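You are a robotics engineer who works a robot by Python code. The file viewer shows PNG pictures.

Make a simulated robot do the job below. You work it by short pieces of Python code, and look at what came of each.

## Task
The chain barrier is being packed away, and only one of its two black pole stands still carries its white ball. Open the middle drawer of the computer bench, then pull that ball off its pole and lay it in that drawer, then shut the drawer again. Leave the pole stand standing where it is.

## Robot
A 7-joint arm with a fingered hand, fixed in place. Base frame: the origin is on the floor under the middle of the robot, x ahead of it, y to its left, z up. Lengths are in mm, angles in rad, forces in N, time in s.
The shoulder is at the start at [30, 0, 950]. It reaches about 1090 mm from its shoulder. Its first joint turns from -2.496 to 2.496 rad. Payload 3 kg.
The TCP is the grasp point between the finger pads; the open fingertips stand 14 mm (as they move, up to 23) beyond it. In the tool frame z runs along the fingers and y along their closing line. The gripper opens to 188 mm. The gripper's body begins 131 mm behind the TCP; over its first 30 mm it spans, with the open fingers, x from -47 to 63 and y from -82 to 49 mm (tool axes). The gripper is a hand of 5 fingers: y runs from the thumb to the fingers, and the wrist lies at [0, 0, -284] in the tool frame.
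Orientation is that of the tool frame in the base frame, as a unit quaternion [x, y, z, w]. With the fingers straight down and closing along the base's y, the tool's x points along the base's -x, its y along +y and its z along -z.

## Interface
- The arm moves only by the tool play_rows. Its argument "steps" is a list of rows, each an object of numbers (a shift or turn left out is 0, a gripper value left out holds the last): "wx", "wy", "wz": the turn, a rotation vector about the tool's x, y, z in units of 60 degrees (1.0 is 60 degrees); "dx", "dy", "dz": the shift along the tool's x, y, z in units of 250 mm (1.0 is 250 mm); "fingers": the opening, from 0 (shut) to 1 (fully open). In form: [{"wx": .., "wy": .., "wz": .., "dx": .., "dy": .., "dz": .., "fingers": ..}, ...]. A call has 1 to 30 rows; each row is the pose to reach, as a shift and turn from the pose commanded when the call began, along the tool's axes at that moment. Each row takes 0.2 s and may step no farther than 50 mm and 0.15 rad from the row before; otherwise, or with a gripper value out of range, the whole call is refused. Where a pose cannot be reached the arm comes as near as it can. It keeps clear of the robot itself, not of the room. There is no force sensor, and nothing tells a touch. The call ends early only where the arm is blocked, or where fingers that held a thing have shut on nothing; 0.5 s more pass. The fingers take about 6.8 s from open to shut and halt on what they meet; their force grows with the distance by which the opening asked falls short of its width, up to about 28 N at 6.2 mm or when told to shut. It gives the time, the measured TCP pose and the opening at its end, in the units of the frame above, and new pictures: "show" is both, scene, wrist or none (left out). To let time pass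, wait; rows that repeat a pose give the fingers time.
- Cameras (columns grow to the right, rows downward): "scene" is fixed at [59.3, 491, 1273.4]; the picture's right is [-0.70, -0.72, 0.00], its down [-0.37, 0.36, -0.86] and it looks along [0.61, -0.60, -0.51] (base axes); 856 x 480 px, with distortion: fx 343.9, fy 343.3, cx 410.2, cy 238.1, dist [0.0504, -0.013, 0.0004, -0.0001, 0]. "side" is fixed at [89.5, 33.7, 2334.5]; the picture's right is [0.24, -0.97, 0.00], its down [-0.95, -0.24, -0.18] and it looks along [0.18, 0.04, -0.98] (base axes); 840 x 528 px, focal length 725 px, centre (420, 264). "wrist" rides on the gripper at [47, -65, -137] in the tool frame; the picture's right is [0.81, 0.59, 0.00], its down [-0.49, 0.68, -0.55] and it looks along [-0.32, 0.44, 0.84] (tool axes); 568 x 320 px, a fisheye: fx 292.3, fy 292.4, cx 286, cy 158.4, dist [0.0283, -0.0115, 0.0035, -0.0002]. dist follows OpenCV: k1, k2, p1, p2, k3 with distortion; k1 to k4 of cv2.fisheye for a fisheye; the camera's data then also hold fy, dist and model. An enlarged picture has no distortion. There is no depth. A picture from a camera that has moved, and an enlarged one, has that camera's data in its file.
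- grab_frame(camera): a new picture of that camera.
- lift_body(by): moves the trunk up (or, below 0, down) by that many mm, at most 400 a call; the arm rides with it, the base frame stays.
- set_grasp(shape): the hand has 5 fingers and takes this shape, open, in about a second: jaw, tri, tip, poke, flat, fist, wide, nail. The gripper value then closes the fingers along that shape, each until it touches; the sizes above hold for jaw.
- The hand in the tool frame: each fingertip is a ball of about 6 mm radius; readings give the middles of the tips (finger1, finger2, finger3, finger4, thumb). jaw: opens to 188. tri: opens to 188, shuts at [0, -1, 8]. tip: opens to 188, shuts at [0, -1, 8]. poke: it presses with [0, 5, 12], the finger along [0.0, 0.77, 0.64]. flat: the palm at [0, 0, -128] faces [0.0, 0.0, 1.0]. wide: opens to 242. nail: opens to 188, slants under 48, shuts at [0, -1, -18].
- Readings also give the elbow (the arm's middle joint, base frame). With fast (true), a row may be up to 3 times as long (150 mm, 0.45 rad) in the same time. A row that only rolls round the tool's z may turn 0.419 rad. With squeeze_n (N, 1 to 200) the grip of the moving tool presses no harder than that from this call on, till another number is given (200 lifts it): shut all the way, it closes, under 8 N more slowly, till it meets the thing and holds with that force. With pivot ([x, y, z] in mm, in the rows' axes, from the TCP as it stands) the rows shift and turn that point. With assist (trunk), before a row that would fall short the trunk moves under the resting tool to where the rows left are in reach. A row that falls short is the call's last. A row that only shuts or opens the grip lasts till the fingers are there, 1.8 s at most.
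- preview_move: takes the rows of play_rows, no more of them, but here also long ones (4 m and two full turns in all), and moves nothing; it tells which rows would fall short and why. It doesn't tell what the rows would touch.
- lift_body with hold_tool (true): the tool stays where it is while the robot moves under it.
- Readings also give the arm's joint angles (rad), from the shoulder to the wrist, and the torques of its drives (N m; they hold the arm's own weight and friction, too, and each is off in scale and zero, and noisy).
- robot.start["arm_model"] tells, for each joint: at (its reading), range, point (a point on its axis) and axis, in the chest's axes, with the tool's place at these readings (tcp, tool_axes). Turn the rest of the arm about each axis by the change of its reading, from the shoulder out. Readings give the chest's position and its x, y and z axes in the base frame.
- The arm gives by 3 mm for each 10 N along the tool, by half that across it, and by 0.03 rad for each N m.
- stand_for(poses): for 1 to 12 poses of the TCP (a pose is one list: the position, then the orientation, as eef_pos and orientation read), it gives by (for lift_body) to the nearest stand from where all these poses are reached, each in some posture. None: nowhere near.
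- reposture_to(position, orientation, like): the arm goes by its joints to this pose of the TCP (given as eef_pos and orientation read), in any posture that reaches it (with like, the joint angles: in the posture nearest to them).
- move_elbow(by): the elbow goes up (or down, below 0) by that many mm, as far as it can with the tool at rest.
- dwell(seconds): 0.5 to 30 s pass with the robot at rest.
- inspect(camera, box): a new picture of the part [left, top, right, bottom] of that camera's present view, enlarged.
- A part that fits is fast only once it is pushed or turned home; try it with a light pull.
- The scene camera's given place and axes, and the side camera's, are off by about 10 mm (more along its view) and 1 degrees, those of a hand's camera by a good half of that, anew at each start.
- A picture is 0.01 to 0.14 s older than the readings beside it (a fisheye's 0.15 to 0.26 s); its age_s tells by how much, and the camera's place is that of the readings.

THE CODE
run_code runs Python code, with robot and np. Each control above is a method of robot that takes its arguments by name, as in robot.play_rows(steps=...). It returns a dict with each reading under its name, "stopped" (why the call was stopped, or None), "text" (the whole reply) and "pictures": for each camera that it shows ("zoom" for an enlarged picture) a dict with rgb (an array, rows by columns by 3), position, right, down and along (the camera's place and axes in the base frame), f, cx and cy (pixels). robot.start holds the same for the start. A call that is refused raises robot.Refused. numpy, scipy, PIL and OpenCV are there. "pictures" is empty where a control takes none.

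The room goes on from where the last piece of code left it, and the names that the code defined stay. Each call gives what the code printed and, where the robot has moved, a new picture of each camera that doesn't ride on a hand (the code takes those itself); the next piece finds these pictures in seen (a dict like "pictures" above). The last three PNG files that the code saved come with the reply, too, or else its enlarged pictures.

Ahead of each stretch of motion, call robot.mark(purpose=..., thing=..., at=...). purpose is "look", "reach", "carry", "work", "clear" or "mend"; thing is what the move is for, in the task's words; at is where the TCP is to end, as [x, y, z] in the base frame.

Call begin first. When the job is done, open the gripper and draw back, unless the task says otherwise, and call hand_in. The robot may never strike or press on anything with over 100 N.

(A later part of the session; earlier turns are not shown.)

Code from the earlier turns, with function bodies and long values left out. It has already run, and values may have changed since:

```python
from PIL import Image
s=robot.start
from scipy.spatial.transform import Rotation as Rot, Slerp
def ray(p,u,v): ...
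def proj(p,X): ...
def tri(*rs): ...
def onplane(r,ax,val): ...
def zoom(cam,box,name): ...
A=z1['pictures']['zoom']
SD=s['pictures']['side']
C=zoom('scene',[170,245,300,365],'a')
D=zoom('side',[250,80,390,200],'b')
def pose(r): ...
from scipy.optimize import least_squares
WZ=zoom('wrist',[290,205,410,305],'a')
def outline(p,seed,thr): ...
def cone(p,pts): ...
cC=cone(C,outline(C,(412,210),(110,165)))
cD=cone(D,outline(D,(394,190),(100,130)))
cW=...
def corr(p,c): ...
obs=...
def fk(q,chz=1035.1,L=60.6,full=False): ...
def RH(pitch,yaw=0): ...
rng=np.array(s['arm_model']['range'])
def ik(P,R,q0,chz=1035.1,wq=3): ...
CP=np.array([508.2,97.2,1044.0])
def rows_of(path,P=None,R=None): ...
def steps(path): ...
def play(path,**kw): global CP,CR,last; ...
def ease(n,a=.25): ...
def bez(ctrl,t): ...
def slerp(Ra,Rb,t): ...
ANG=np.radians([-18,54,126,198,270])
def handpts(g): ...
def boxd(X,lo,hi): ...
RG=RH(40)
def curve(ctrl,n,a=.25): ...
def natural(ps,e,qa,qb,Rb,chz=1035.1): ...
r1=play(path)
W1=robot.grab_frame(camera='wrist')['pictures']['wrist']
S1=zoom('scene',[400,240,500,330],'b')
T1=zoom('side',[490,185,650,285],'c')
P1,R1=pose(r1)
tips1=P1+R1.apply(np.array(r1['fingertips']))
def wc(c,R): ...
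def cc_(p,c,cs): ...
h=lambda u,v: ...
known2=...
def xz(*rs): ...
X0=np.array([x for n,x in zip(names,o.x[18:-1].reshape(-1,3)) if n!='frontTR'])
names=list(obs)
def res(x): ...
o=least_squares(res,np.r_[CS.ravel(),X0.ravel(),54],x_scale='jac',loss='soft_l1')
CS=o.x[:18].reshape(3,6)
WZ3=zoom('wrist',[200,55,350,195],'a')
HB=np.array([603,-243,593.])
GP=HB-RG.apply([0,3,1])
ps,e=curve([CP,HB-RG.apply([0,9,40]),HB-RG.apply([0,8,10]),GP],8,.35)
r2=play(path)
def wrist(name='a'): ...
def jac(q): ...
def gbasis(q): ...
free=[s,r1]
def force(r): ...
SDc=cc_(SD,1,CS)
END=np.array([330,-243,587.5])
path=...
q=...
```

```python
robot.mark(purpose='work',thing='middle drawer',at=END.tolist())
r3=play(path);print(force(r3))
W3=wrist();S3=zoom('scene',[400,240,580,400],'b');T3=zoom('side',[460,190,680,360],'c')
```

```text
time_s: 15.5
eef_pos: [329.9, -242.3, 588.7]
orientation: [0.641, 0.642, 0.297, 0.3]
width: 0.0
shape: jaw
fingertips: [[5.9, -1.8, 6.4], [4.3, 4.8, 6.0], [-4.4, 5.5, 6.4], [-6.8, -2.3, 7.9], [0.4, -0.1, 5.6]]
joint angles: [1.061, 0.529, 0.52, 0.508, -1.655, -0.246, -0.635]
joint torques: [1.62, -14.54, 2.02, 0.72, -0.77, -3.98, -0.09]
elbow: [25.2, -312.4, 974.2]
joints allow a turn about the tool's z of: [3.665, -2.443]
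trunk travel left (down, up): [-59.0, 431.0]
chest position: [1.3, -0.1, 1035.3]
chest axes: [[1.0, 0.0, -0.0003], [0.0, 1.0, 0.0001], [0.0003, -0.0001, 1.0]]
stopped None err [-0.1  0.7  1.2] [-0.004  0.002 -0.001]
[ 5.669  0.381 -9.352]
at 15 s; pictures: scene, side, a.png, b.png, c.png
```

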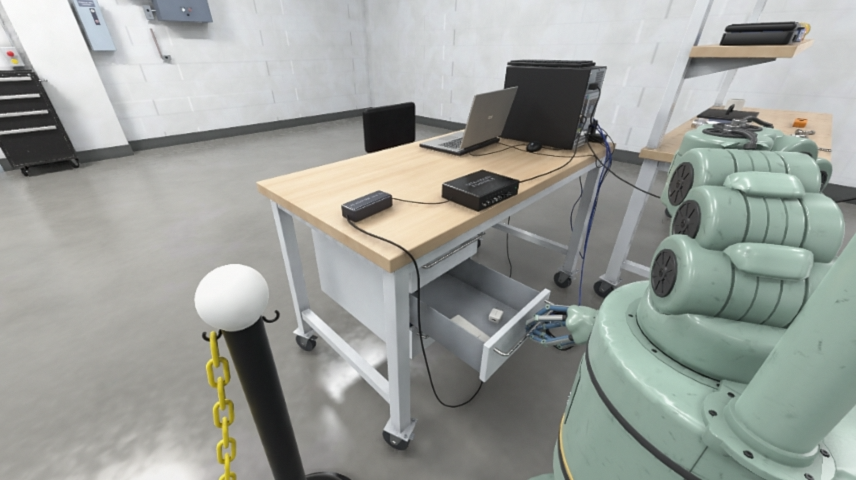

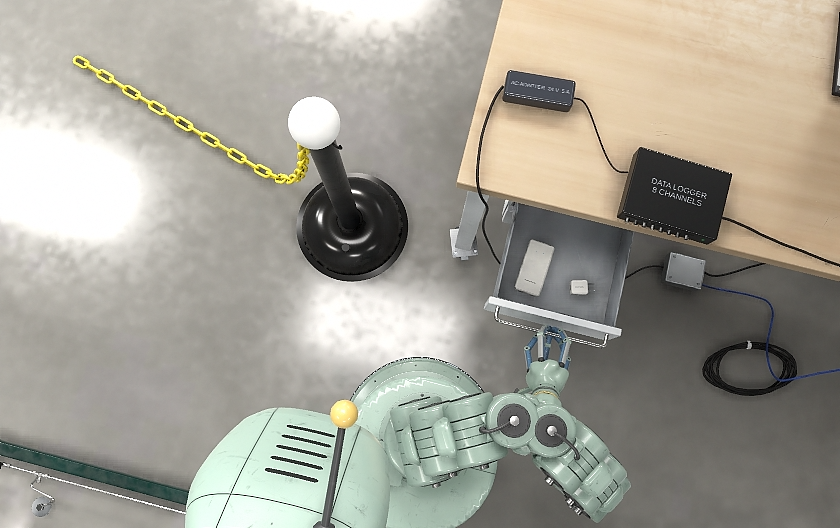

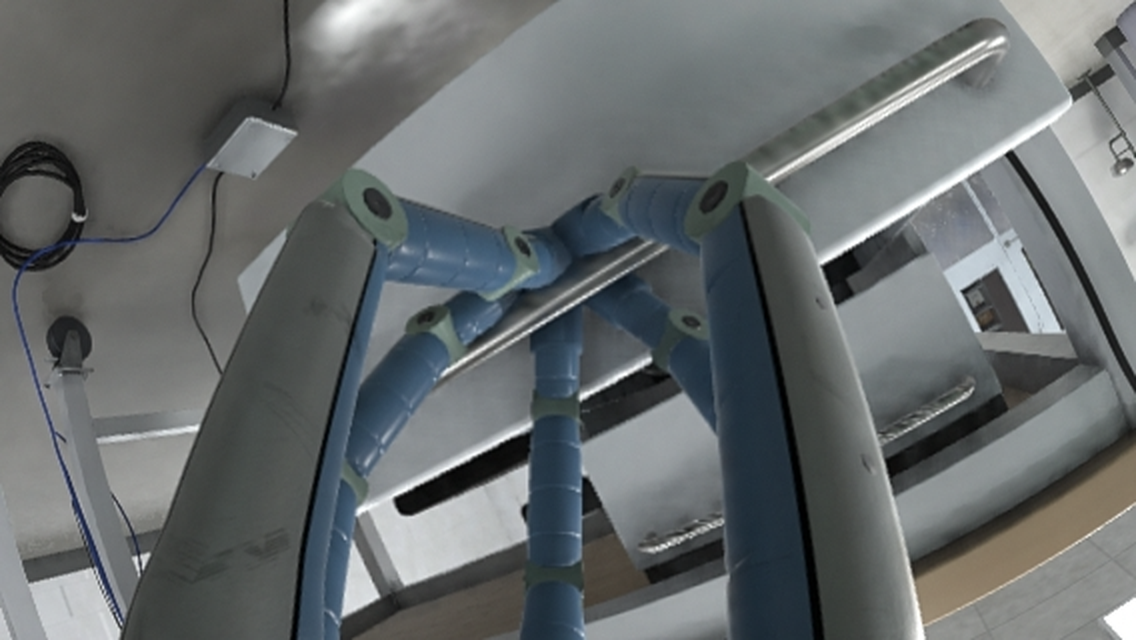

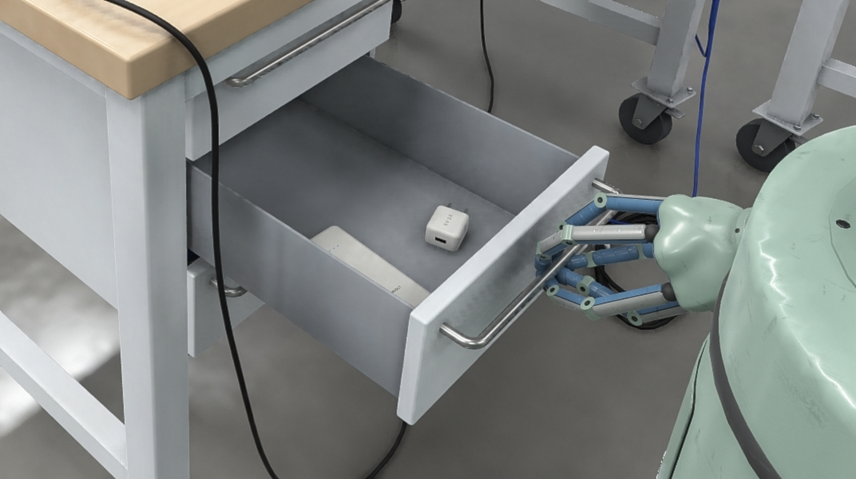

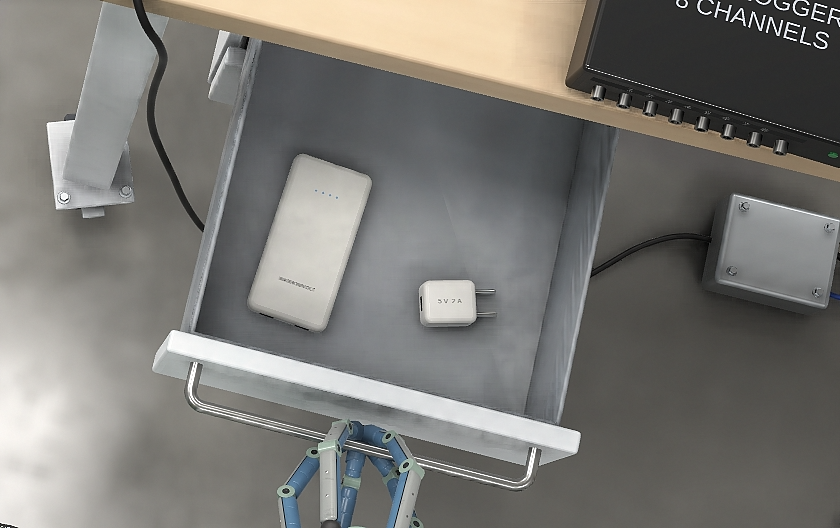

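```python
S3c=cc_(S3,0,CS);T3c=cc_(T3,1,CS)
print('charger top',tri(ray(S3c,447,221),ray(T3c,450,301)))
print('bank leds',tri(ray(S3c,333,248),ray(T3c,333,196)))
print('front top L',tri(ray(S3c,426,324),ray(T3c,169,349)),'R',tri(ray(S3c,608,152),ray(T3c,578,453)))
print('floor edge R',[onplane(ray(S3c,*q_),1,-392) for q_ in ((400,150),(510,212))],'wall top',[onplane(ray(S3c,*q_),1,-393) for q_ in ((368,57),(578,156))])
print('wall tops',[onplane(ray(T3c,*q_),2,605) for q_ in ((618,130),(558,422),(252,40),(183,328))])
print('floor R',[onplane(ray(T3c,*q_),2,492) for q_ in ((583,125),(526,412))])
print('bank',[onplane(ray(T3c,*q_),2,505) for q_ in ((296,152),(373,177),(246,304),(325,331))])
print('charger',[onplane(ray(T3c,*q_),2,510) for q_ in ((420,281),(476,280),(420,327),(476,325),(496,291))])
S4=zoom('scene',[440,270,540,350],'b')
```

```text
charger top (array([ 474.318, -300.088,  516.688]), [0.3, 0.3])
bank leds (array([ 539.02 , -190.046,  507.522]), [0.2, 0.2])
front top L (array([363.551, -80.495, 616.258]), [1.0, 1.0]) R (array([ 363.087, -399.442,  616.63 ]), [0.2, 0.2])
floor edge R [array([ 597.762, -392.   ,  491.279]), array([ 448.41 , -392.   ,  488.047])] wall top [array([ 656.993, -393.   ,  596.971]), array([ 389.263, -393.   ,  600.344])]
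wall tops [array([ 621.646, -384.181,  605.   ]), array([ 384.285, -382.995,  605.   ]), array([622.354, -88.989, 605.   ]), array([384.849, -87.712, 605.   ])]
floor R [array([ 653.417, -382.529,  492.   ]), array([ 405.078, -383.566,  492.   ])]
bank [array([ 568.333, -152.753,  505.   ]), array([ 563.262, -219.174,  505.   ]), array([ 433.766, -140.515,  505.   ]), array([ 427.793, -208.029,  505.   ])]
charger [array([ 486.262, -274.017,  510.   ]), array([ 498.308, -318.359,  510.   ]), array([ 449.043, -281.824,  510.   ]), array([ 461.837, -325.83 ,  510.   ]), array([ 493.376, -336.077,  510.   ])]
at 15 s; pictures: b.png
```

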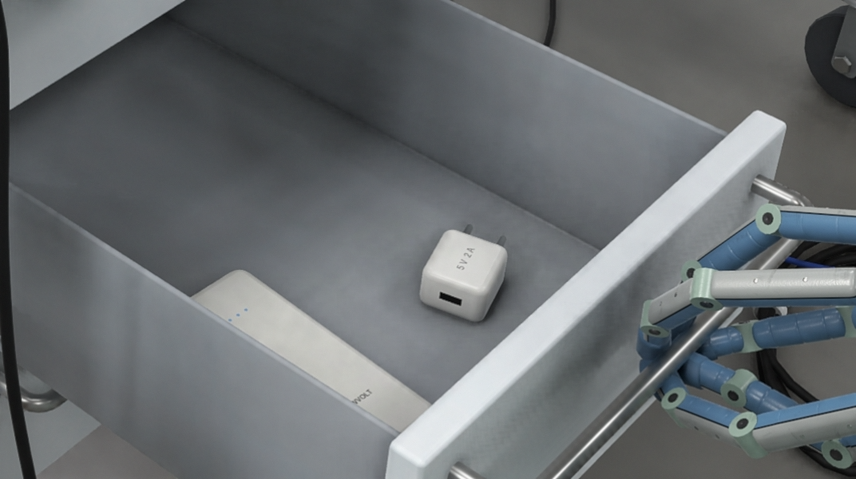

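```python
END=np.array([275,-243.3,586.5])
path=[(CP+(END-CP)*t,RG,None) for t in ease(8,.4)]
pv=robot.preview_move(steps=rows_of(path+[(END-RG.apply([0,0,45]),RG,None)]))['text'];print(pv[:200])
assert pv.startswith('every row is in reach')
robot.mark(purpose='work',thing='middle drawer',at=END.tolist())
r4=play(path);print(force(r4))
W4=wrist();S4=zoom('scene',[400,240,580,400],'b');T4=zoom('side',[460,190,680,380],'c')
```

```text
every row is in reach
fingertips at the last pose, as now bent (base frame): [[245.0, -237.0, 610.0], [248.0, -239.0, 617.0], [248.0, -247.0, 616.0], [245.0, -249.0, 610.0], [245.0, -243.0, 612.0]]
time_s: 17.3
eef_pos: [274.4, -243.4, 586.6]
orientation: [0.64, 0.641, 0.297, 0.301]
width: 0.0
shape: jaw
fingertips: [[5.9, -1.8, 6.4], [4.3, 4.8, 6.0], [-4.3, 4.5, 5.3], [-6.8, -2.3, 7.9], [0.4, -0.1, 5.6]]
joint angles: [1.312, 0.532, 0.482, 0.51, -1.81, -0.222, -0.642]
joint torques: [1.8, -14.84, 2.51, -2.4, -0.19, -3.66, -0.03]
elbow: [-44.5, -310.0, 968.5]
joints allow a turn about the tool's z of: [3.665, -2.443]
trunk travel left (down, up): [-59.0, 431.0]
chest position: [-0.1, -0.2, 1036.6]
chest axes: [[1.0, 0.0, -0.0002], [0.0, 1.0, -0.0001], [0.0002, 0.0001, 1.0]]
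stopped None err [-0.6 -0.1  0.1] [-0.006 -0.001 -0.001]
[ 2.872  2.06  -4.546]
at 17 s; pictures: scene, side, a.png, b.png, c.png
```

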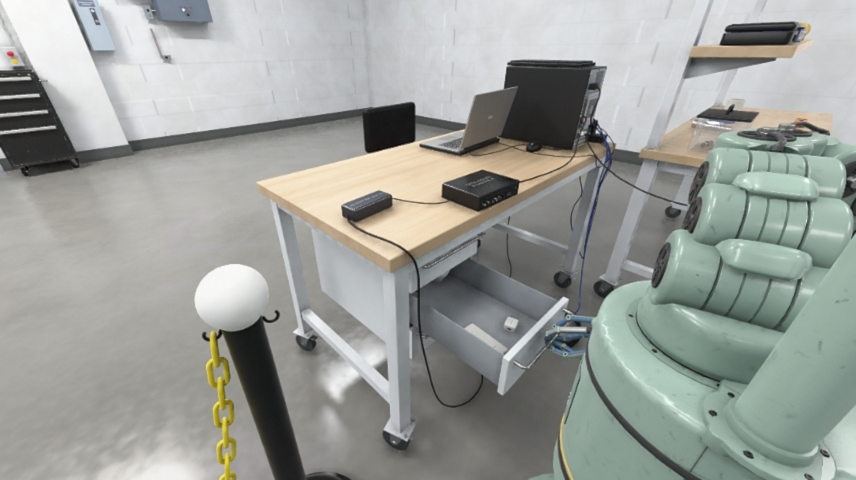

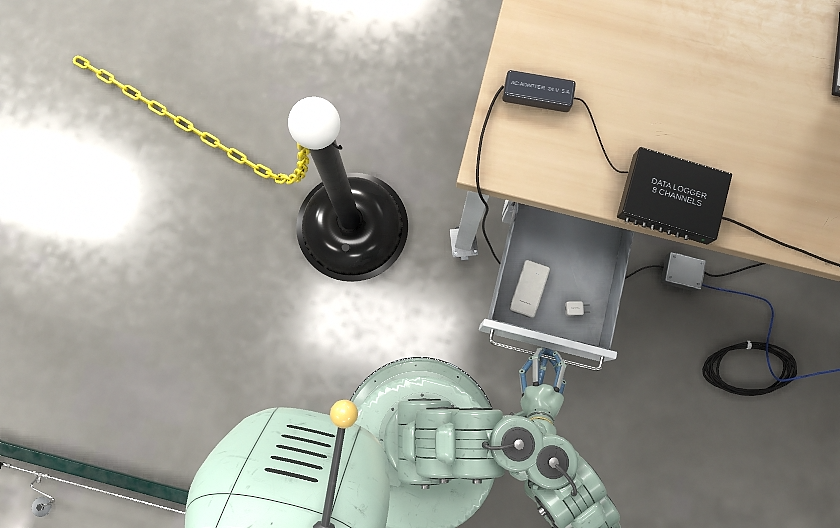

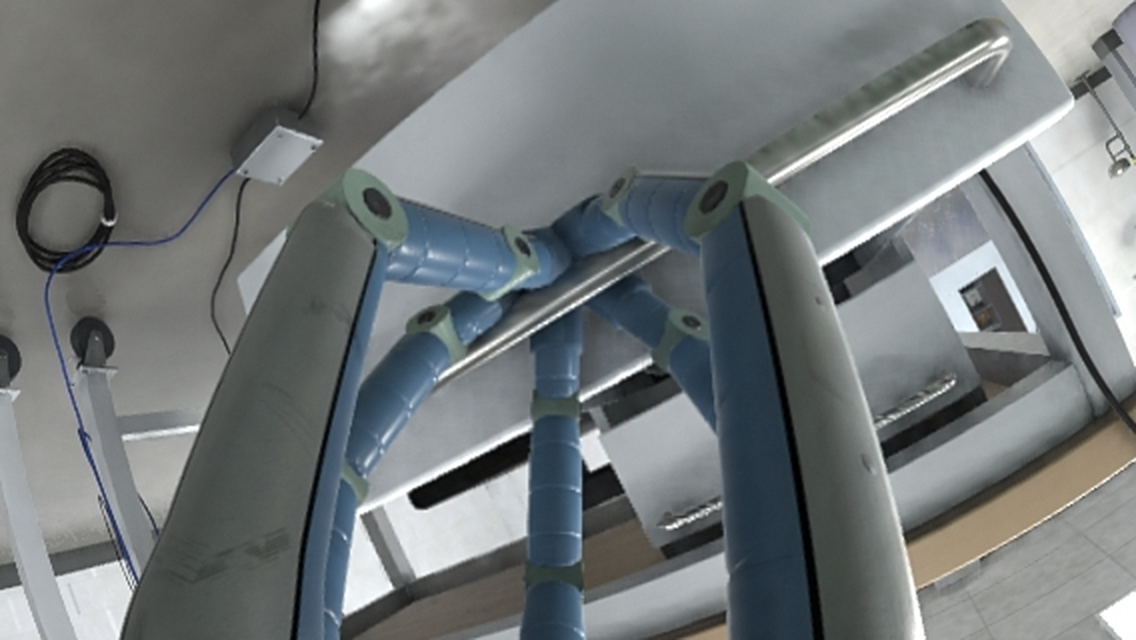

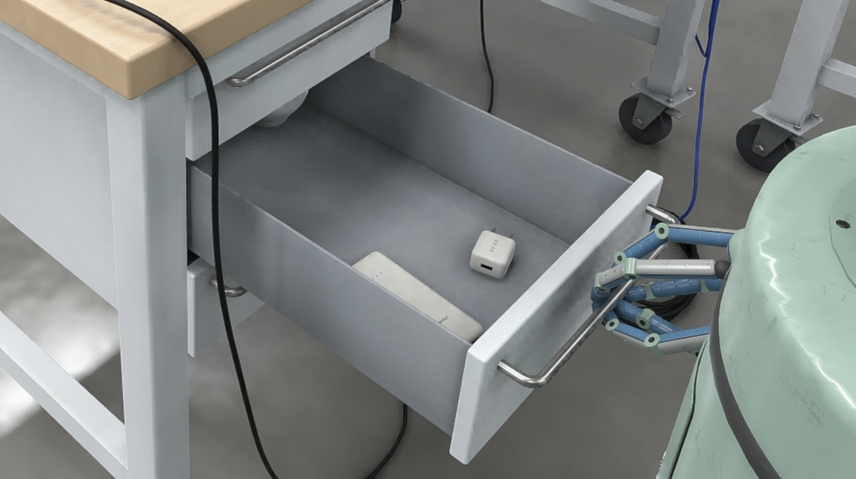

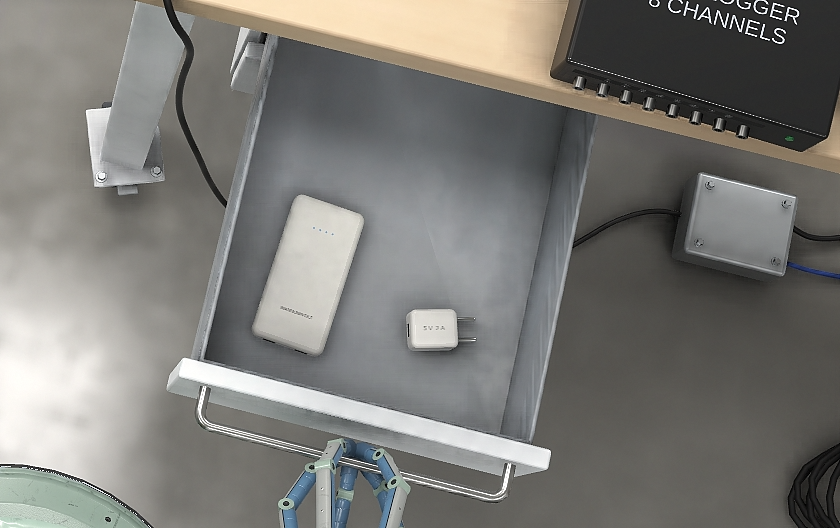

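```python
def finger(rt):
    from scipy.optimize import brentq
    Ls=np.array([74.4,48,36.6]);c=complex(145,rt-40)
    f=lambda b:(Ls*np.exp(-1j*b*np.array([0,1,1.75]))).sum()
    b=brentq(lambda b:abs(f(b))-abs(c),0,2);a=np.angle(c)-np.angle(f(b))
    z=complex(-137,40)+np.r_[0,np.cumsum(Ls*np.exp(1j*(a-b*np.array([0,1,1.75]))))]
    return np.c_[z.imag,z.real]
def handpts(g):
    J_=finger((188*g+12)/2);pp=np.vstack([np.linspace(J_[i],J_[i+1],5) for i in range(3)])
    return np.vstack([[[47,-65,-140],[58,-80,-145]]]+[np.c_[pp[:,0]*np.cos(a),pp[:,0]*np.sin(a),pp[:,1]] for a in ANG])
print(finger(32),finger(52),finger(66))
BALL=np.array([592.5,374.4,907.2]);RB=RH(90,55.5)
OUT=CP-RG.apply([0,3,42])
rel=[(CP.copy(),RG,46/188)]+[(p,RG,52/188) for p in curve([CP,CP-RG.apply([0,4,8]),OUT],5,.4)[0]]
ABV=BALL+[0,0,90]
ps,e=curve([OUT,[235,-243,740],[420,-150,1020],[560,300,1130],[592.5,374.4,1070],ABV],30,.2)
path=[];q=np.array(r4['joint angles'])
for i,(p,t) in enumerate(zip(ps,e)):
    r=RH(40+50*np.sin(min(1,t/.9)*np.pi/2),55.5*t**1.5);g=(52+(150-52)*min(1,(i+1)/24))/188
    path.append((p,r,g));X=p+r.apply(handpts(g));q,er=ik(p,r,q)
    print(p.round(),round(boxd(X,[535,-1500,770],[1300,62,900])),round(boxd(X,[269,-400,480],[640,-80,620])),round(np.linalg.norm(X-BALL,axis=1).min()-53.5),q,round(er,1))
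print(steps(rel+path));print(robot.preview_move(steps=rows_of(path))['text'])
```

```text
[[  40.    -137.   ]
 [  65.957  -67.275]
 [  54.873  -20.572]
 [  32.       8.   ]] [[  40.    -137.   ]
 [  75.01   -71.352]
 [  70.532  -23.561]
 [  52.       8.   ]] [[  40.    -137.   ]
 [  79.288  -73.819]
 [  79.981  -25.824]
 [  66.       8.   ]]
[ 241. -243.  616.] 300 13 662 [ 1.558  0.495  0.446  0.541 -1.905 -0.162 -0.653] 0.0
[ 241. -242.  630.] 292 27 655 [ 1.586  0.474  0.468  0.562 -1.867 -0.126 -0.721] 0.0
[ 245. -240.  652.] 280 32 643 [ 1.608  0.442  0.567  0.595 -1.789 -0.042 -0.912] 0.2
[ 252. -234.  680.] 263 48 625 [ 1.668  0.413  0.628  0.644 -2.633  0.06  -0.132] 0.6
[ 263. -224.  711.] 244 66 602 [ 1.584  0.357  0.519  0.646 -2.862  0.041  0.399] 17.4
[ 276. -211.  742.] 224 92 575 [ 1.455  0.294  0.436  0.646 -2.862  0.022  0.708] 32.0
[ 291. -195.  772.] 206 120 547 [ 1.299  0.229  0.355  0.646 -2.766  0.001  0.93 ] 40.2
[ 306. -177.  800.] 188 149 518 [ 1.106  0.161  0.031  0.646 -1.574 -0.15   0.323] 40.0
[ 322. -158.  827.] 169 177 489 [ 0.93   0.111  0.001  0.646 -1.742 -0.141  0.707] 35.7
[ 338. -136.  853.] 148 204 459 [ 0.761  0.069 -0.013  0.646 -1.941 -0.13   1.078] 25.9
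[ 354. -113.  877.] 129 229 428 [ 0.602  0.036 -0.03   0.646 -2.113 -0.127  1.4  ] 11.8
[370. -89. 899.] 112 253 398 [ 0.453  0.014 -0.103  0.636 -2.139 -0.161  1.606] 0.0
[386. -64. 921.] 97 277 367 [ 0.349  0.01  -0.182  0.601 -2.213 -0.22   1.842] 0.0
[402. -37. 941.] 87 300 337 [ 0.284  0.014 -0.235  0.561 -2.278 -0.272  2.024] 0.0
[418. -10. 960.] 84 323 308 [ 0.245  0.023 -0.269  0.517 -2.333 -0.32   2.173] 0.0
[434.  19. 977.] 87 347 278 [ 0.223  0.036 -0.292  0.47  -2.382 -0.364  2.299] 0.0
[450.  48. 993.] 95 368 248 [ 0.21   0.055 -0.304  0.42  -2.427 -0.405  2.413] 0.0
[ 465.   78. 1008.] 106 389 219 [ 0.201  0.079 -0.309  0.366 -2.473 -0.445  2.521] 0.0
[ 480.  109. 1021.] 119 410 190 [ 0.189  0.109 -0.307  0.309 -2.524 -0.485  2.626] 0.0
[ 495.  141. 1033.] 126 431 164 [ 0.164  0.147 -0.296  0.246 -2.589 -0.526  2.732] 0.0
[ 510.  173. 1043.] 140 452 140 [ 0.108  0.196 -0.271  0.178 -2.679 -0.571  2.834] 0.1
[ 524.  206. 1051.] 160 474 120 [-0.002  0.255 -0.222  0.102 -2.804 -0.626  2.916] 0.1
[ 539.  239. 1057.] 182 495 104 [-0.06   0.312 -0.207  0.02  -2.862 -0.681  2.97 ] 6.5
[ 553.  273. 1060.] 205 515 95 [-0.083  0.33  -0.215 -0.004 -2.862 -0.681  2.975] 24.3
[ 566.  307. 1058.] 230 534 91 [-0.101  0.351 -0.223 -0.028 -2.862 -0.681  2.976] 40.8
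[ 578.  338. 1050.] 251 548 89 [-0.116  0.371 -0.229 -0.047 -2.862 -0.677  2.967] 55.0
[ 587.  361. 1035.] 264 553 84 [-0.13   0.377 -0.235 -0.037 -2.862 -0.651  2.936] 64.2
[ 591.  372. 1016.] 267 547 74 [-0.128  0.381 -0.245 -0.026 -2.862 -0.629  2.906] 66.7
[ 592.  374. 1002.] 263 539 65 [-0.121  0.383 -0.253 -0.017 -2.862 -0.616  2.883] 65.7
[592. 374. 997.] 261 535 62 [-0.118  0.384 -0.256 -0.014 -2.862 -0.612  2.875] 65.1
(np.float64(36.89346770256258), 0.06135963130724736)
would fall short: row 5, 6, 7, 8, 9, 10, 11, 12, 13, 14, 15, 16, 17, 18, 19, 20, 21, 22, 23, 24, 25, 26, 27, 28, 29, 30 (row 5: joint 4 at its end (1 is at the shoulder); short by 31.0 mm and 0.052 rad; no clear posture reaches the last pose from here; it does with the tool turned by [0.209, -0.14, 0.0] rad about the base axes; with assist the robot looks for a place from which the rows are in reach)
fingertips at the last pose, as now bent (base frame): [[586.0, 376.0, 991.0], [592.0, 381.0, 993.0], [599.0, 377.0, 993.0], [596.0, 370.0, 990.0], [593.0, 375.0, 992.0]]
at 17 s; pictures: scene, side
```

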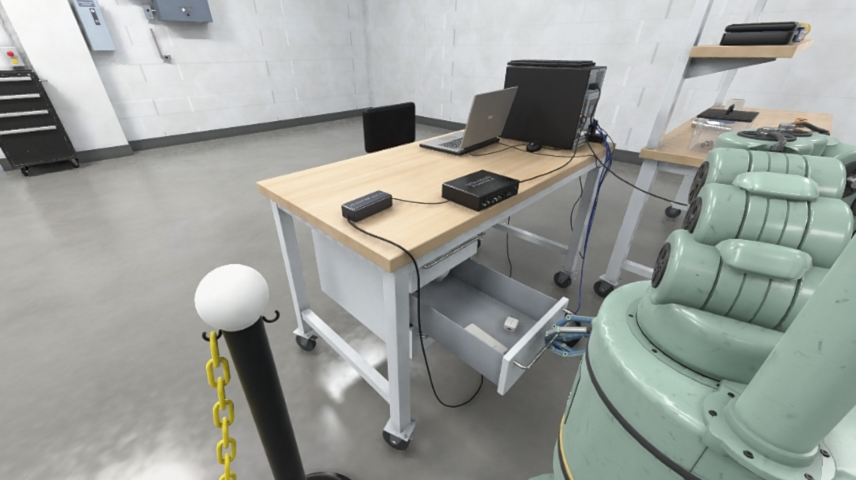

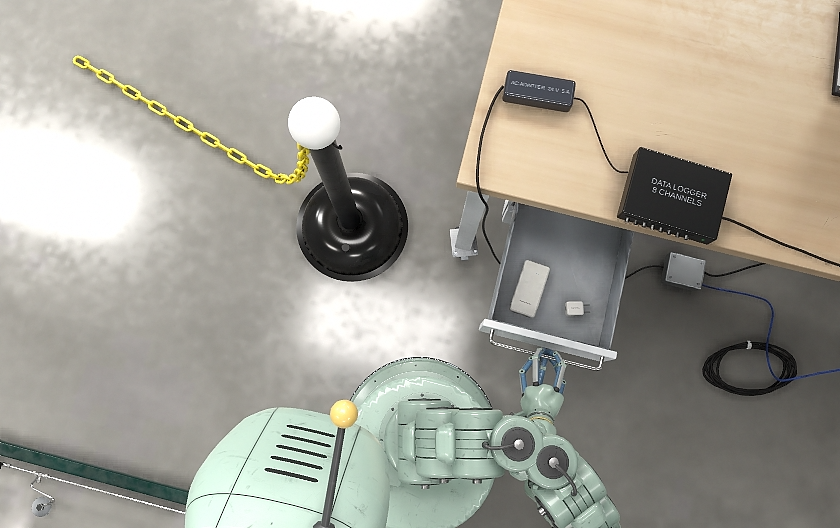

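```python
def track(path,q,wt=np.ones(7),chz=1035.5,sub=2):
    out=[];q=np.array(q,float);pp,rr=fk(q,chz);rr=Rot.from_matrix(rr)
    for P,R,g in path:
        for k in range(1,sub+1):
            Pk=pp+(P-pp)*k/sub;Rm=slerp(rr,R,k/sub).as_matrix();qa=q.copy()
            def f(q):
                p,r=fk(q,chz);return np.r_[p-Pk,300*Rot.from_matrix(r@Rm.T).as_rotvec(),5*wt*(q-qa)]
            o=least_squares(f,np.clip(q,rng[:,0]+1e-4,rng[:,1]-1e-4),bounds=(rng[:,0],rng[:,1]),max_nfev=15);q=o.x
        out.append((q,np.linalg.norm(o.fun[:6])));pp,rr=P,R
    return out
test=[(np.array([x,-243,587.]),RG,0) for x in np.linspace(590,275,12)]
for wt in (np.ones(7),np.sqrt([1,3,2,4,1,3,1]),np.array([1,3,2,4,1,3,1])): print(track(test,r2['joint angles'],wt)[-1],r4['joint angles'])
qo=track([(OUT,RG,0)],r4['joint angles'])[-1][0]
qb,_=ik(ABV,RB,np.array([-.59,.25,0,.15,0,.55,-.4]));print(qo,qb)
for t in np.linspace(0,1,13):
    p,r=fk(qo+(qb-qo)*t);print(p.round(),r[:,2])
```

```text
(array([ 1.282,  0.531,  0.51 ,  0.506, -1.862, -0.218, -0.602]), np.float64(0.015259021657802373)) [1.312, 0.532, 0.482, 0.51, -1.81, -0.222, -0.642]
(array([ 1.323,  0.532,  0.465,  0.51 , -1.788, -0.224, -0.641]), np.float64(0.015541184275211879)) [1.312, 0.532, 0.482, 0.51, -1.81, -0.222, -0.642]
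(array([ 1.352,  0.532,  0.432,  0.513, -1.736, -0.229, -0.665]), np.float64(0.01624386394750269)) [1.312, 0.532, 0.482, 0.51, -1.81, -0.222, -0.642]
[ 1.546  0.503  0.441  0.533 -1.914 -0.175 -0.635] [-0.587  0.437  0.    -0.082 -0.     0.681 -0.381]
[ 241. -243.  611.] [ 0.766 -0.    -0.643]
[ 163. -269.  530.] [ 0.48   0.079 -0.874]
[ 104. -343.  500.] [ 0.178  0.024 -0.984]
[  93. -438.  516.] [-0.061 -0.118 -0.991]
[ 136. -521.  564.] [-0.206 -0.282 -0.937]
[ 225. -567.  625.] [-0.261 -0.421 -0.868]
[ 341. -560.  687.] [-0.247 -0.511 -0.823]
[ 465. -497.  742.] [-0.182 -0.544 -0.819]
[ 578. -381.  789.] [-0.082 -0.516 -0.853]
[ 661. -219.  833.] [ 0.028 -0.423 -0.906]
[696. -24. 878.] [ 0.114 -0.273 -0.955]
[666. 178. 929.] [ 0.141 -0.095 -0.985]
[568. 358. 985.] [ 0.095  0.063 -0.993]
at 17 s; pictures: none, as the robot has not moved
```

```python
WT=np.sqrt([1,3,2,4,1,3,1])
az=np.degrees(np.arctan2(374.4,562.5))
for lift in (0,100,200):
  for pit in (90,85,80,75,70):
    R_=RH(pit,az);o_=[]
    for dz in (0,50,110):
        P_=BALL+R_.apply([0,0,20])+[0,0,dz]
        q,er=ik(P_,R_,np.array([-.59,.4,0,0.02,0,.55,0]),1035.5+lift);o_.append((q[[1,3,5]].round(2).tolist(),round(float(er),1)))
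    print(lift,pit,o_)
C2=zoom('scene',[195,290,285,350],'a')
C2c=cc_(C2,0,CS)
Cc=cc_(C,0,CS)
for q_ in ((375,340),(424,478),(530,283),(585,478)):
    o_,d_=ray(Cc,*q_);n=np.cross(d_,[0,0,1]);n/=np.linalg.norm(n);print('pole edge',(BALL-o_)@n)
```

```text
0 90 [([0.51, -0.1, 0.65], 24.4), ([0.48, -0.1, 0.67], 32.8), ([0.44, -0.08, 0.68], 46.4)]
0 85 [([0.5, -0.09, 0.63], 6.3), ([0.48, -0.1, 0.66], 14.8), ([0.44, -0.1, 0.68], 28.3)]
0 80 [([0.42, 0.06, 0.5], 0.1), ([0.43, -0.01, 0.58], 0.1), ([0.44, -0.09, 0.66], 10.3)]
0 75 [([0.37, 0.15, 0.4], 0.1), ([0.36, 0.11, 0.46], 0.1), ([0.37, 0.03, 0.55], 0.0)]
0 70 [([0.33, 0.22, 0.32], 0.2), ([0.32, 0.19, 0.37], 0.2), ([0.31, 0.13, 0.44], 0.1)]
100 90 [([0.56, -0.1, 0.6], 15.4), ([0.53, -0.1, 0.63], 18.6), ([0.5, -0.1, 0.66], 25.9)]
100 85 [([0.52, -0.02, 0.53], 0.1), ([0.52, -0.07, 0.59], 0.8), ([0.5, -0.09, 0.64], 7.8)]
100 80 [([0.45, 0.1, 0.4], 0.1), ([0.43, 0.09, 0.44], 0.1), ([0.42, 0.05, 0.51], 0.0)]
100 75 [([0.41, 0.18, 0.31], 0.2), ([0.38, 0.17, 0.35], 0.1), ([0.36, 0.14, 0.41], 0.1)]
100 70 [([0.38, 0.24, 0.23], 0.2), ([0.35, 0.23, 0.27], 0.2), ([0.33, 0.21, 0.32], 0.2)]
200 90 [([0.62, -0.1, 0.54], 17.2), ([0.59, -0.1, 0.57], 15.0), ([0.56, -0.1, 0.61], 15.8)]
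200 85 [([0.6, -0.05, 0.49], 0.4), ([0.55, -0.02, 0.5], 0.1), ([0.52, -0.03, 0.54], 0.2)]
200 80 [([0.51, 0.09, 0.35], 0.1), ([0.48, 0.11, 0.37], 0.1), ([0.44, 0.1, 0.41], 0.1)]
200 75 [([0.47, 0.17, 0.26], 0.2), ([0.44, 0.18, 0.28], 0.2), ([0.4, 0.18, 0.32], 0.2)]
200 70 [([0.45, 0.23, 0.18], 0.2), ([0.41, 0.24, 0.2], 0.2), ([0.37, 0.24, 0.24], 0.2)]
pole edge 31.35109638134192
pole edge 32.13395089954861
pole edge -32.369232349552824
pole edge -31.968459802588512
at 17 s; pictures: a.png
```

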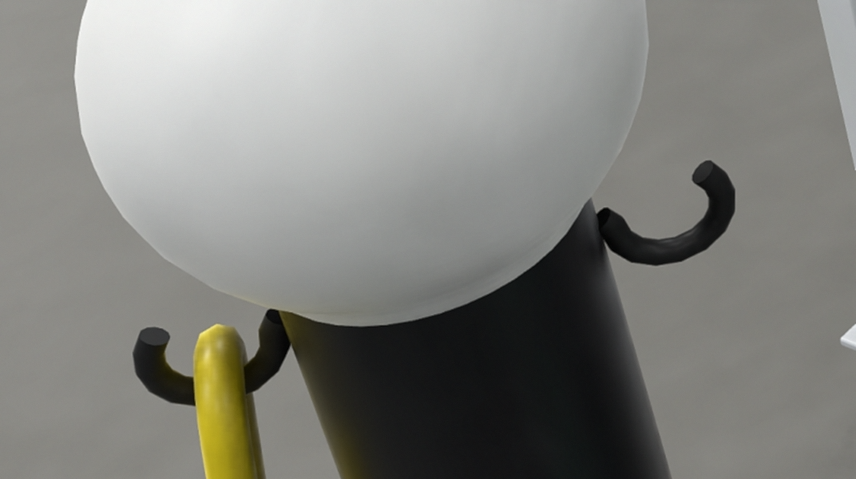

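```python
from scipy.interpolate import BSpline
def sbox(X,lo,hi):
    d=np.maximum(np.array(lo)-X,X-np.array(hi));return np.linalg.norm(np.maximum(d,0),axis=1)+np.minimum(d.max(1),0)
TABLE=([535,-1500,770],[1300,62,900]);CORD=([535,-45,0],[640,62,860]);DRW=([269,-400,480],[640,-80,620])
def clear(q,hp,ball=True,drw=DRW):
    p,r,pts=fk(q,1035.5,full=True);X=p+hp@r.T;Aa=pts[9:15]
    body=min((np.hypot(Aa[:,0],Aa[:,1])-200+np.maximum(0,Aa[:,2]-950)).min(),(np.hypot(X[:,0],X[:,1])-175).min())
    return np.array([min(sbox(X,*TABLE).min()-8,sbox(Aa,*TABLE).min()-50),sbox(X,*CORD).min()-8,sbox(X,*drw).min()-8,np.linalg.norm(X-BALL,axis=1).min()-61 if ball else 999,body])
def plan(qa,Pb,Rb,init,gs,marg,ball=True,N=26,K=9,wn=3,hps=None):
    kn=np.r_[[0]*3,np.linspace(0,1,K-2),[1]*3];ts=np.linspace(0,1,N);Bm=BSpline.design_matrix(ts,kn,3).toarray()
    hps=hps or [handpts(gs(t)) for t in ts];Rm=Rb.as_matrix()
    c0=np.array([np.interp(np.linspace(0,1,K),np.linspace(0,1,len(init)),np.array(init)[:,j]) for j in range(7)]).T
    def f(x):
        Q=Bm@np.vstack([qa,x.reshape(-1,7)]);F_=[fk(q,1035.5) for q in Q];Pp=np.array([a[0] for a in F_]);Rr=np.array([a[1] for a in F_])
        r=[(np.diff(Q,axis=0)*WT).ravel()*1.5,np.diff(Pp,axis=0).ravel()/60,np.diff(Pp,2,axis=0).ravel()/25,np.diff(Rr,axis=0).ravel()*3,(Pp[-1]-Pb),200*(Rr[-1]-Rm).ravel()]
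        r+=[np.maximum(0,marg(t)-clear(q,hp,ball))/10 for q,hp,t in zip(Q,hps,ts)]
        return np.concatenate(r)
    lo=np.tile(rng[:,0]+.05,K-1);hi=np.tile(rng[:,1]-.05,K-1)
    o=least_squares(f,np.clip(c0[1:].ravel(),lo+1e-3,hi-1e-3),bounds=(lo,hi),max_nfev=40)
    return BSpline(kn,np.vstack([qa,o.x.reshape(-1,7)]),3)
def sample(sp,n,a=.2):
    ts=np.linspace(0,1,300);Q=sp(ts);X=np.array([fk(q,1035.5)[0] for q in Q])
    L=np.r_[0,np.cumsum(np.hypot(np.linalg.norm(np.diff(X,axis=0),axis=1),120*np.linalg.norm(np.diff(Q,axis=0),axis=1)))]
    return sp(np.interp(ease(n,a)*L[-1],L,ts))
RB=RH(77,az);GB=BALL+RB.apply([0,0,16]);RA=RH(74,az);ABV=BALL-RA.apply([0,0,70])
qb,_=ik(ABV,RA,np.array([-.59,.4,0,0.02,0,.55,0]))
import time;t0=time.time()
sp=plan(qo,ABV,RA,[qo,[1.1,.3,.2,.58,-1.2,-.15,-.6],[.3,.1,0,.5,-.6,.1,-.4],[-.3,.15,0,.3,-.2,.4,-.1],qb],lambda t:(52+98*min(1,t*1.25))/188,
  lambda t:np.array([60,60,min(50,10+250*t),min(45,18+200*(1-t)),35]))
Q=sample(sp,29);path=[]
for i,q in enumerate(Q):
    p,r=fk(q,1035.5);path.append((p,Rot.from_matrix(r),(52+98*min(1,(i+1)/21))/188))
path[-1]=(ABV,RA,150/188)
for (p,r,g),q,(qt,er) in zip(path,Q,track(path,qo,WT)): print(p.round(),q.round(2),qt.round(2),round(er,1),clear(qt,handpts(g)).round())
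print(time.time()-t0,steps(rel+path));print(robot.preview_move(steps=rows_of([rel[-1]]+path))['text'])
```

```text
[ 241. -244.  615.] [ 1.54  0.49  0.45  0.54 -1.9  -0.16 -0.63] [ 1.54  0.49  0.44  0.54 -1.9  -0.16 -0.63] 0.0 [291. 316.   3. 655.  28.]
[ 240. -245.  627.] [ 1.53  0.46  0.46  0.56 -1.86 -0.11 -0.63] [ 1.53  0.46  0.46  0.56 -1.87 -0.11 -0.63] 0.0 [283. 314.  14. 651.  35.]
[ 239. -244.  645.] [ 1.48  0.41  0.47  0.58 -1.77 -0.04 -0.63] [ 1.48  0.41  0.48  0.58 -1.81 -0.04 -0.6 ] 0.0 [272. 312.  24. 643.  43.]
[ 242. -239.  666.] [ 1.4   0.36  0.48  0.59 -1.64  0.02 -0.64] [ 1.4   0.36  0.46  0.59 -1.72  0.01 -0.53] 0.1 [257. 303.  33. 629.  51.]
[ 251. -229.  688.] [ 1.29  0.31  0.49  0.6  -1.48  0.06 -0.66] [ 1.29  0.31  0.52  0.6  -1.53  0.08 -0.64] 0.1 [238. 286.  45. 608.  57.]
[ 265. -213.  710.] [ 1.18  0.28  0.48  0.6  -1.33  0.1  -0.66] [ 1.17  0.28  0.54  0.6  -1.45  0.12 -0.61] 0.0 [216. 264.  61. 580.  61.]
[ 280. -192.  730.] [ 1.07  0.25  0.48  0.6  -1.22  0.12 -0.65] [ 1.06  0.25  0.55  0.6  -1.39  0.16 -0.57] 0.0 [196. 239.  80. 549.  63.]
[ 294. -169.  749.] [ 0.97  0.23  0.46  0.6  -1.11  0.14 -0.63] [ 0.96  0.22  0.56  0.6  -1.33  0.19 -0.52] 0.0 [177. 215.  97. 516.  63.]
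[ 307. -144.  768.] [ 0.86  0.2   0.45  0.6  -1.02  0.16 -0.6 ] [ 0.85  0.2   0.56  0.6  -1.28  0.21 -0.46] 0.0 [159. 192. 114. 483.  64.]
[ 321. -118.  786.] [ 0.76  0.18  0.43  0.6  -0.93  0.17 -0.57] [ 0.75  0.18  0.56  0.6  -1.24  0.22 -0.4 ] 0.0 [143. 172. 131. 449.  65.]
[333. -91. 803.] [ 0.66  0.16  0.41  0.6  -0.85  0.17 -0.53] [ 0.64  0.16  0.56  0.59 -1.2   0.24 -0.33] 0.0 [128. 148. 148. 416.  66.]
[344. -64. 820.] [ 0.55  0.14  0.39  0.59 -0.77  0.18 -0.5 ] [ 0.54  0.14  0.55  0.59 -1.16  0.24 -0.26] 0.0 [113. 123. 165. 383.  69.]
[355. -36. 837.] [ 0.45  0.12  0.37  0.59 -0.68  0.18 -0.46] [ 0.43  0.12  0.55  0.59 -1.12  0.25 -0.19] 0.0 [101. 102. 181. 350.  73.]
[365.  -8. 853.] [ 0.34  0.11  0.35  0.59 -0.61  0.19 -0.42] [ 0.31  0.1   0.54  0.59 -1.08  0.26 -0.12] 0.0 [ 88.  91. 197. 318.  79.]
[375.  21. 869.] [ 0.23  0.09  0.33  0.58 -0.53  0.19 -0.38] [ 0.2   0.08  0.53  0.58 -1.05  0.26 -0.05] 0.0 [ 77.  84. 216. 287.  87.]
[385.  50. 884.] [ 0.12  0.08  0.31  0.57 -0.46  0.19 -0.35] [ 0.07  0.07  0.51  0.57 -1.01  0.26  0.01] 0.0 [ 66.  76. 237. 256.  97.]
[396.  79. 899.] [ 0.01  0.07  0.28  0.56 -0.39  0.2  -0.31] [-0.06  0.06  0.5   0.56 -0.97  0.27  0.07] 0.0 [ 58.  69. 259. 224. 110.]
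[407. 108. 913.] [-0.1   0.07  0.26  0.54 -0.32  0.21 -0.27] [-0.19  0.05  0.48  0.54 -0.93  0.27  0.11] 0.0 [ 57.  75. 283. 193. 127.]
[421. 137. 927.] [-0.21  0.07  0.23  0.52 -0.26  0.22 -0.24] [-0.33  0.05  0.47  0.51 -0.89  0.28  0.15] 0.0 [ 73.  94. 308. 162. 147.]
[436. 165. 941.] [-0.3   0.08  0.2   0.49 -0.21  0.23 -0.21] [-0.46  0.06  0.45  0.48 -0.85  0.29  0.17] 0.0 [ 79.  93. 333. 132. 171.]
[454. 194. 953.] [-0.39  0.1   0.18  0.46 -0.16  0.25 -0.18] [-0.59  0.07  0.44  0.44 -0.8   0.31  0.17] 0.0 [ 80.  99. 358. 104. 197.]
[472. 223. 964.] [-0.46  0.12  0.15  0.43 -0.11  0.28 -0.16] [-0.72  0.09  0.42  0.4  -0.75  0.33  0.16] 0.0 [ 96. 116. 384.  79. 226.]
[491. 253. 973.] [-0.52  0.14  0.12  0.38 -0.07  0.3  -0.13] [-0.83  0.11  0.4   0.36 -0.7   0.35  0.13] 0.0 [120. 140. 410.  58. 257.]
[511. 282. 979.] [-0.55  0.17  0.09  0.34 -0.03  0.33 -0.11] [-0.93  0.15  0.39  0.3  -0.63  0.37  0.09] 0.0 [148. 166. 434.  42. 289.]
[532. 310. 981.] [-0.58  0.21  0.06  0.29 -0.    0.36 -0.09] [-1.01  0.19  0.37  0.25 -0.55  0.39  0.03] 0.0 [174. 192. 455.  33. 321.]
[550. 333. 980.] [-0.59  0.24  0.04  0.24  0.    0.39 -0.06] [-1.05  0.24  0.35  0.19 -0.46  0.42 -0.03] 0.0 [196. 212. 472.  32. 350.]
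[564. 350. 978.] [-0.6   0.27  0.02  0.2   0.    0.41 -0.03] [-1.07  0.28  0.33  0.14 -0.38  0.45 -0.06] 0.0 [212. 227. 484.  36. 372.]
[573. 360. 975.] [-0.6   0.3   0.01  0.17 -0.01  0.43 -0.01] [-1.06  0.3   0.31  0.11 -0.33  0.47 -0.08] 0.0 [221. 236. 490.  39. 386.]
[576. 364. 974.] [-0.6   0.3   0.01  0.16 -0.01  0.44 -0.  ] [-1.06  0.31  0.3   0.1  -0.32  0.47 -0.08] 0.0 [224. 239. 493.  41. 391.]
14.516187191009521 (np.float64(36.412292028000905), 0.12140691157286741)
would fall short: row 27, 28, 29, 30 (row 27: joint 7 at its end (1 is at the shoulder); short by 7.0 mm and 0.0 rad; another posture of the arm reaches the last pose; with assist the robot looks for a place from which the rows are in reach)
fingertips at the last pose, as now bent (base frame): [[573.0, 369.0, 968.0], [579.0, 371.0, 972.0], [584.0, 364.0, 972.0], [580.0, 359.0, 967.0], [578.0, 365.0, 969.0]]
at 17 s; pictures: scene, side
```

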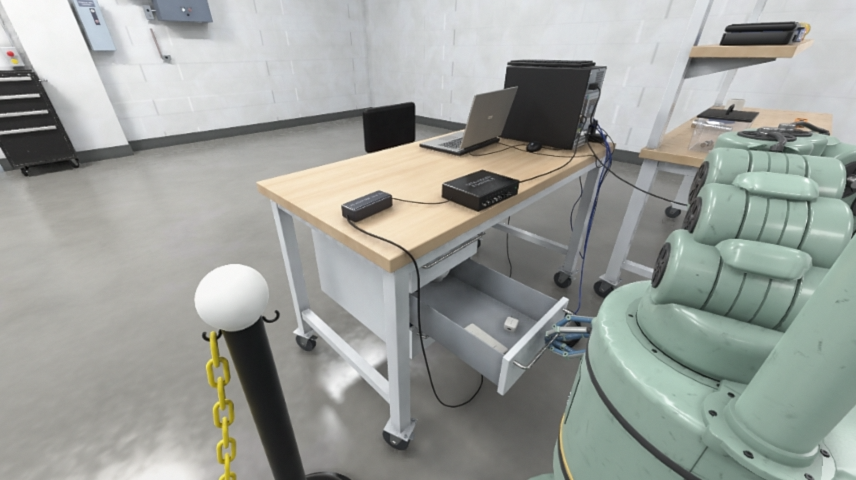

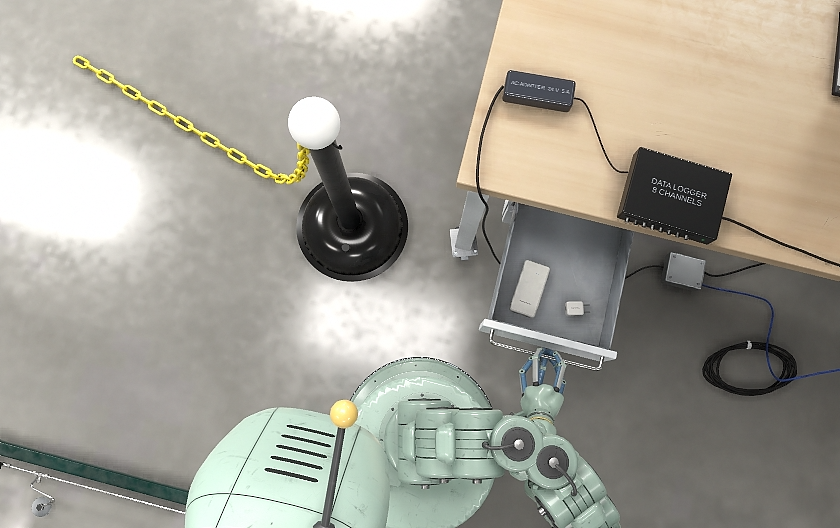

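```python
robot.mark(purpose='clear',thing='middle drawer handle',at=OUT.tolist())
r5=play(rel);free.append(r5);print(force(r5))
qo=np.array(r5['joint angles'])
ABV=BALL-RA.apply([0,0,82])
qb,_=ik(ABV,RA,np.array([-.59,.4,0,0.02,0,.55,0]))
sp=plan(qo,ABV,RA,[qo,[1.1,.3,.2,.58,-1.2,-.15,-.6],[.3,.1,0,.5,-.6,.1,-.4],[-.3,.15,0,.3,-.2,.4,-.1],qb],lambda t:(52+98*min(1,t*1.25))/188,
  lambda t:np.array([60,60,min(50,10+250*t),45,35]))
Q=sample(sp,29);path=[]
for i,q in enumerate(Q):
    p,r=fk(q,1035.5);path.append((p,Rot.from_matrix(r),(52+98*min(1,(i+1)/21))/188))
path[-1]=(ABV,RA,150/188)
for (p,r,g),q,(qt,er) in list(zip(path,Q,track(path,qo,WT)))[::2]: print(p.round(),q.round(2),qt.round(2),round(er,1),clear(qt,handpts(g)).round())
print(steps(path));print(robot.preview_move(steps=rows_of(path))['text'])
```

```text
time_s: 20.4
eef_pos: [241.0, -244.0, 611.6]
orientation: [0.641, 0.641, 0.299, 0.299]
width: 52.0
shape: jaw
fingertips: [[31.2, -9.7, 8.5], [19.2, 25.7, 8.2], [-18.6, 25.7, 8.1], [-30.9, -10.1, 7.7], [-1.1, -32.5, 6.4]]
joint angles: [1.545, 0.503, 0.447, 0.534, -1.916, -0.173, -0.642]
joint torques: [-0.02, -8.41, 1.23, 1.98, -0.36, -0.44, -0.12]
elbow: [-99.5, -295.2, 990.5]
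joints allow a turn about the tool's z of: [3.665, -2.618]
trunk travel left (down, up): [-59.0, 431.0]
chest position: [-0.0, -0.4, 1036.6]
chest axes: [[1.0, 0.0, -0.0002], [0.0, 1.0, 0.0001], [0.0002, -0.0001, 1.0]]
stopped None err [ 0.102 -0.7    0.401] [ 0. -0.  0.]
[-0.517 -0.23   0.441]
[ 241. -244.  616.] [ 1.54  0.49  0.45  0.54 -1.9  -0.16 -0.64] [ 1.54  0.49  0.45  0.54 -1.9  -0.16 -0.64] 0.0 [291. 316.   4. 655.  29.]
[ 240. -244.  645.] [ 1.47  0.4   0.47  0.58 -1.77 -0.05 -0.61] [ 1.47  0.4   0.48  0.58 -1.8  -0.04 -0.59] 0.0 [271. 311.  24. 642.  43.]
[ 253. -229.  688.] [ 1.27  0.31  0.46  0.59 -1.45  0.05 -0.61] [ 1.27  0.31  0.5   0.59 -1.54  0.07 -0.58] 0.1 [236. 284.  44. 607.  58.]
[ 281. -197.  730.] [ 1.05  0.25  0.42  0.59 -1.13  0.1  -0.62] [ 1.03  0.24  0.53  0.59 -1.39  0.15 -0.49] 0.0 [194. 238.  80. 553.  66.]
[ 307. -154.  769.] [ 0.83  0.2   0.37  0.59 -0.84  0.14 -0.62] [ 0.81  0.19  0.54  0.59 -1.28  0.21 -0.37] 0.0 [160. 192. 117. 491.  68.]
[ 331. -105.  807.] [ 0.63  0.15  0.31  0.59 -0.6   0.16 -0.59] [ 0.6   0.14  0.53  0.59 -1.18  0.24 -0.23] 0.0 [130. 155. 154. 426.  71.]
[352. -52. 844.] [ 0.42  0.11  0.26  0.58 -0.4   0.18 -0.55] [ 0.38  0.1   0.52  0.58 -1.1   0.27 -0.1 ] 0.0 [103. 110. 191. 362.  76.]
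[372.   5. 879.] [ 0.21  0.08  0.21  0.57 -0.23  0.2  -0.48] [ 0.14  0.07  0.5   0.56 -1.01  0.29  0.03] 0.0 [ 79.  89. 228. 299.  90.]
[395.  63. 912.] [-0.    0.07  0.17  0.54 -0.12  0.23 -0.39] [-0.13  0.05  0.48  0.53 -0.92  0.31  0.12] 0.0 [ 62.  76. 270. 237. 115.]
[421. 123. 942.] [-0.19  0.07  0.13  0.5  -0.04  0.26 -0.3 ] [-0.39  0.05  0.45  0.48 -0.83  0.33  0.18] 0.0 [ 65.  92. 317. 173. 152.]
[454. 183. 968.] [-0.34  0.1   0.08  0.44  0.02  0.3  -0.22] [-0.64  0.07  0.41  0.41 -0.74  0.35  0.18] 0.0 [ 83. 108. 366. 113. 202.]
[492. 245. 987.] [-0.44  0.15  0.04  0.36  0.07  0.34 -0.15] [-0.85  0.12  0.38  0.33 -0.64  0.38  0.13] 0.0 [119. 143. 417.  67. 260.]
[531. 305. 995.] [-0.5   0.21  0.    0.28  0.09  0.38 -0.09] [-1.    0.19  0.35  0.23 -0.52  0.41  0.03] 0.0 [175. 195. 463.  45. 321.]
[562. 347. 991.] [-0.53  0.27 -0.02  0.19  0.06  0.43 -0.03] [-1.05  0.27  0.31  0.14 -0.37  0.46 -0.05] 0.0 [214. 231. 491.  46. 370.]
[574. 362. 986.] [-0.54  0.3  -0.03  0.16  0.04  0.45  0.  ] [-1.05  0.31  0.29  0.1  -0.32  0.48 -0.07] 0.0 [227. 242. 499.  49. 388.]
(np.float64(37.45207341498551), 0.12258991987535006)
would fall short: row 26, 27, 28, 29 (row 26: joint 7 at its end (1 is at the shoulder); short by 18.0 mm and 0.017 rad; another posture of the arm reaches the last pose; with assist the robot looks for a place from which the rows are in reach)
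fingertips at the last pose, as now bent (base frame): [[550.0, 384.0, 976.0], [586.0, 393.0, 986.0], [607.0, 361.0, 986.0], [585.0, 332.0, 976.0], [550.0, 346.0, 971.0]]
at 20 s; pictures: scene, side
```

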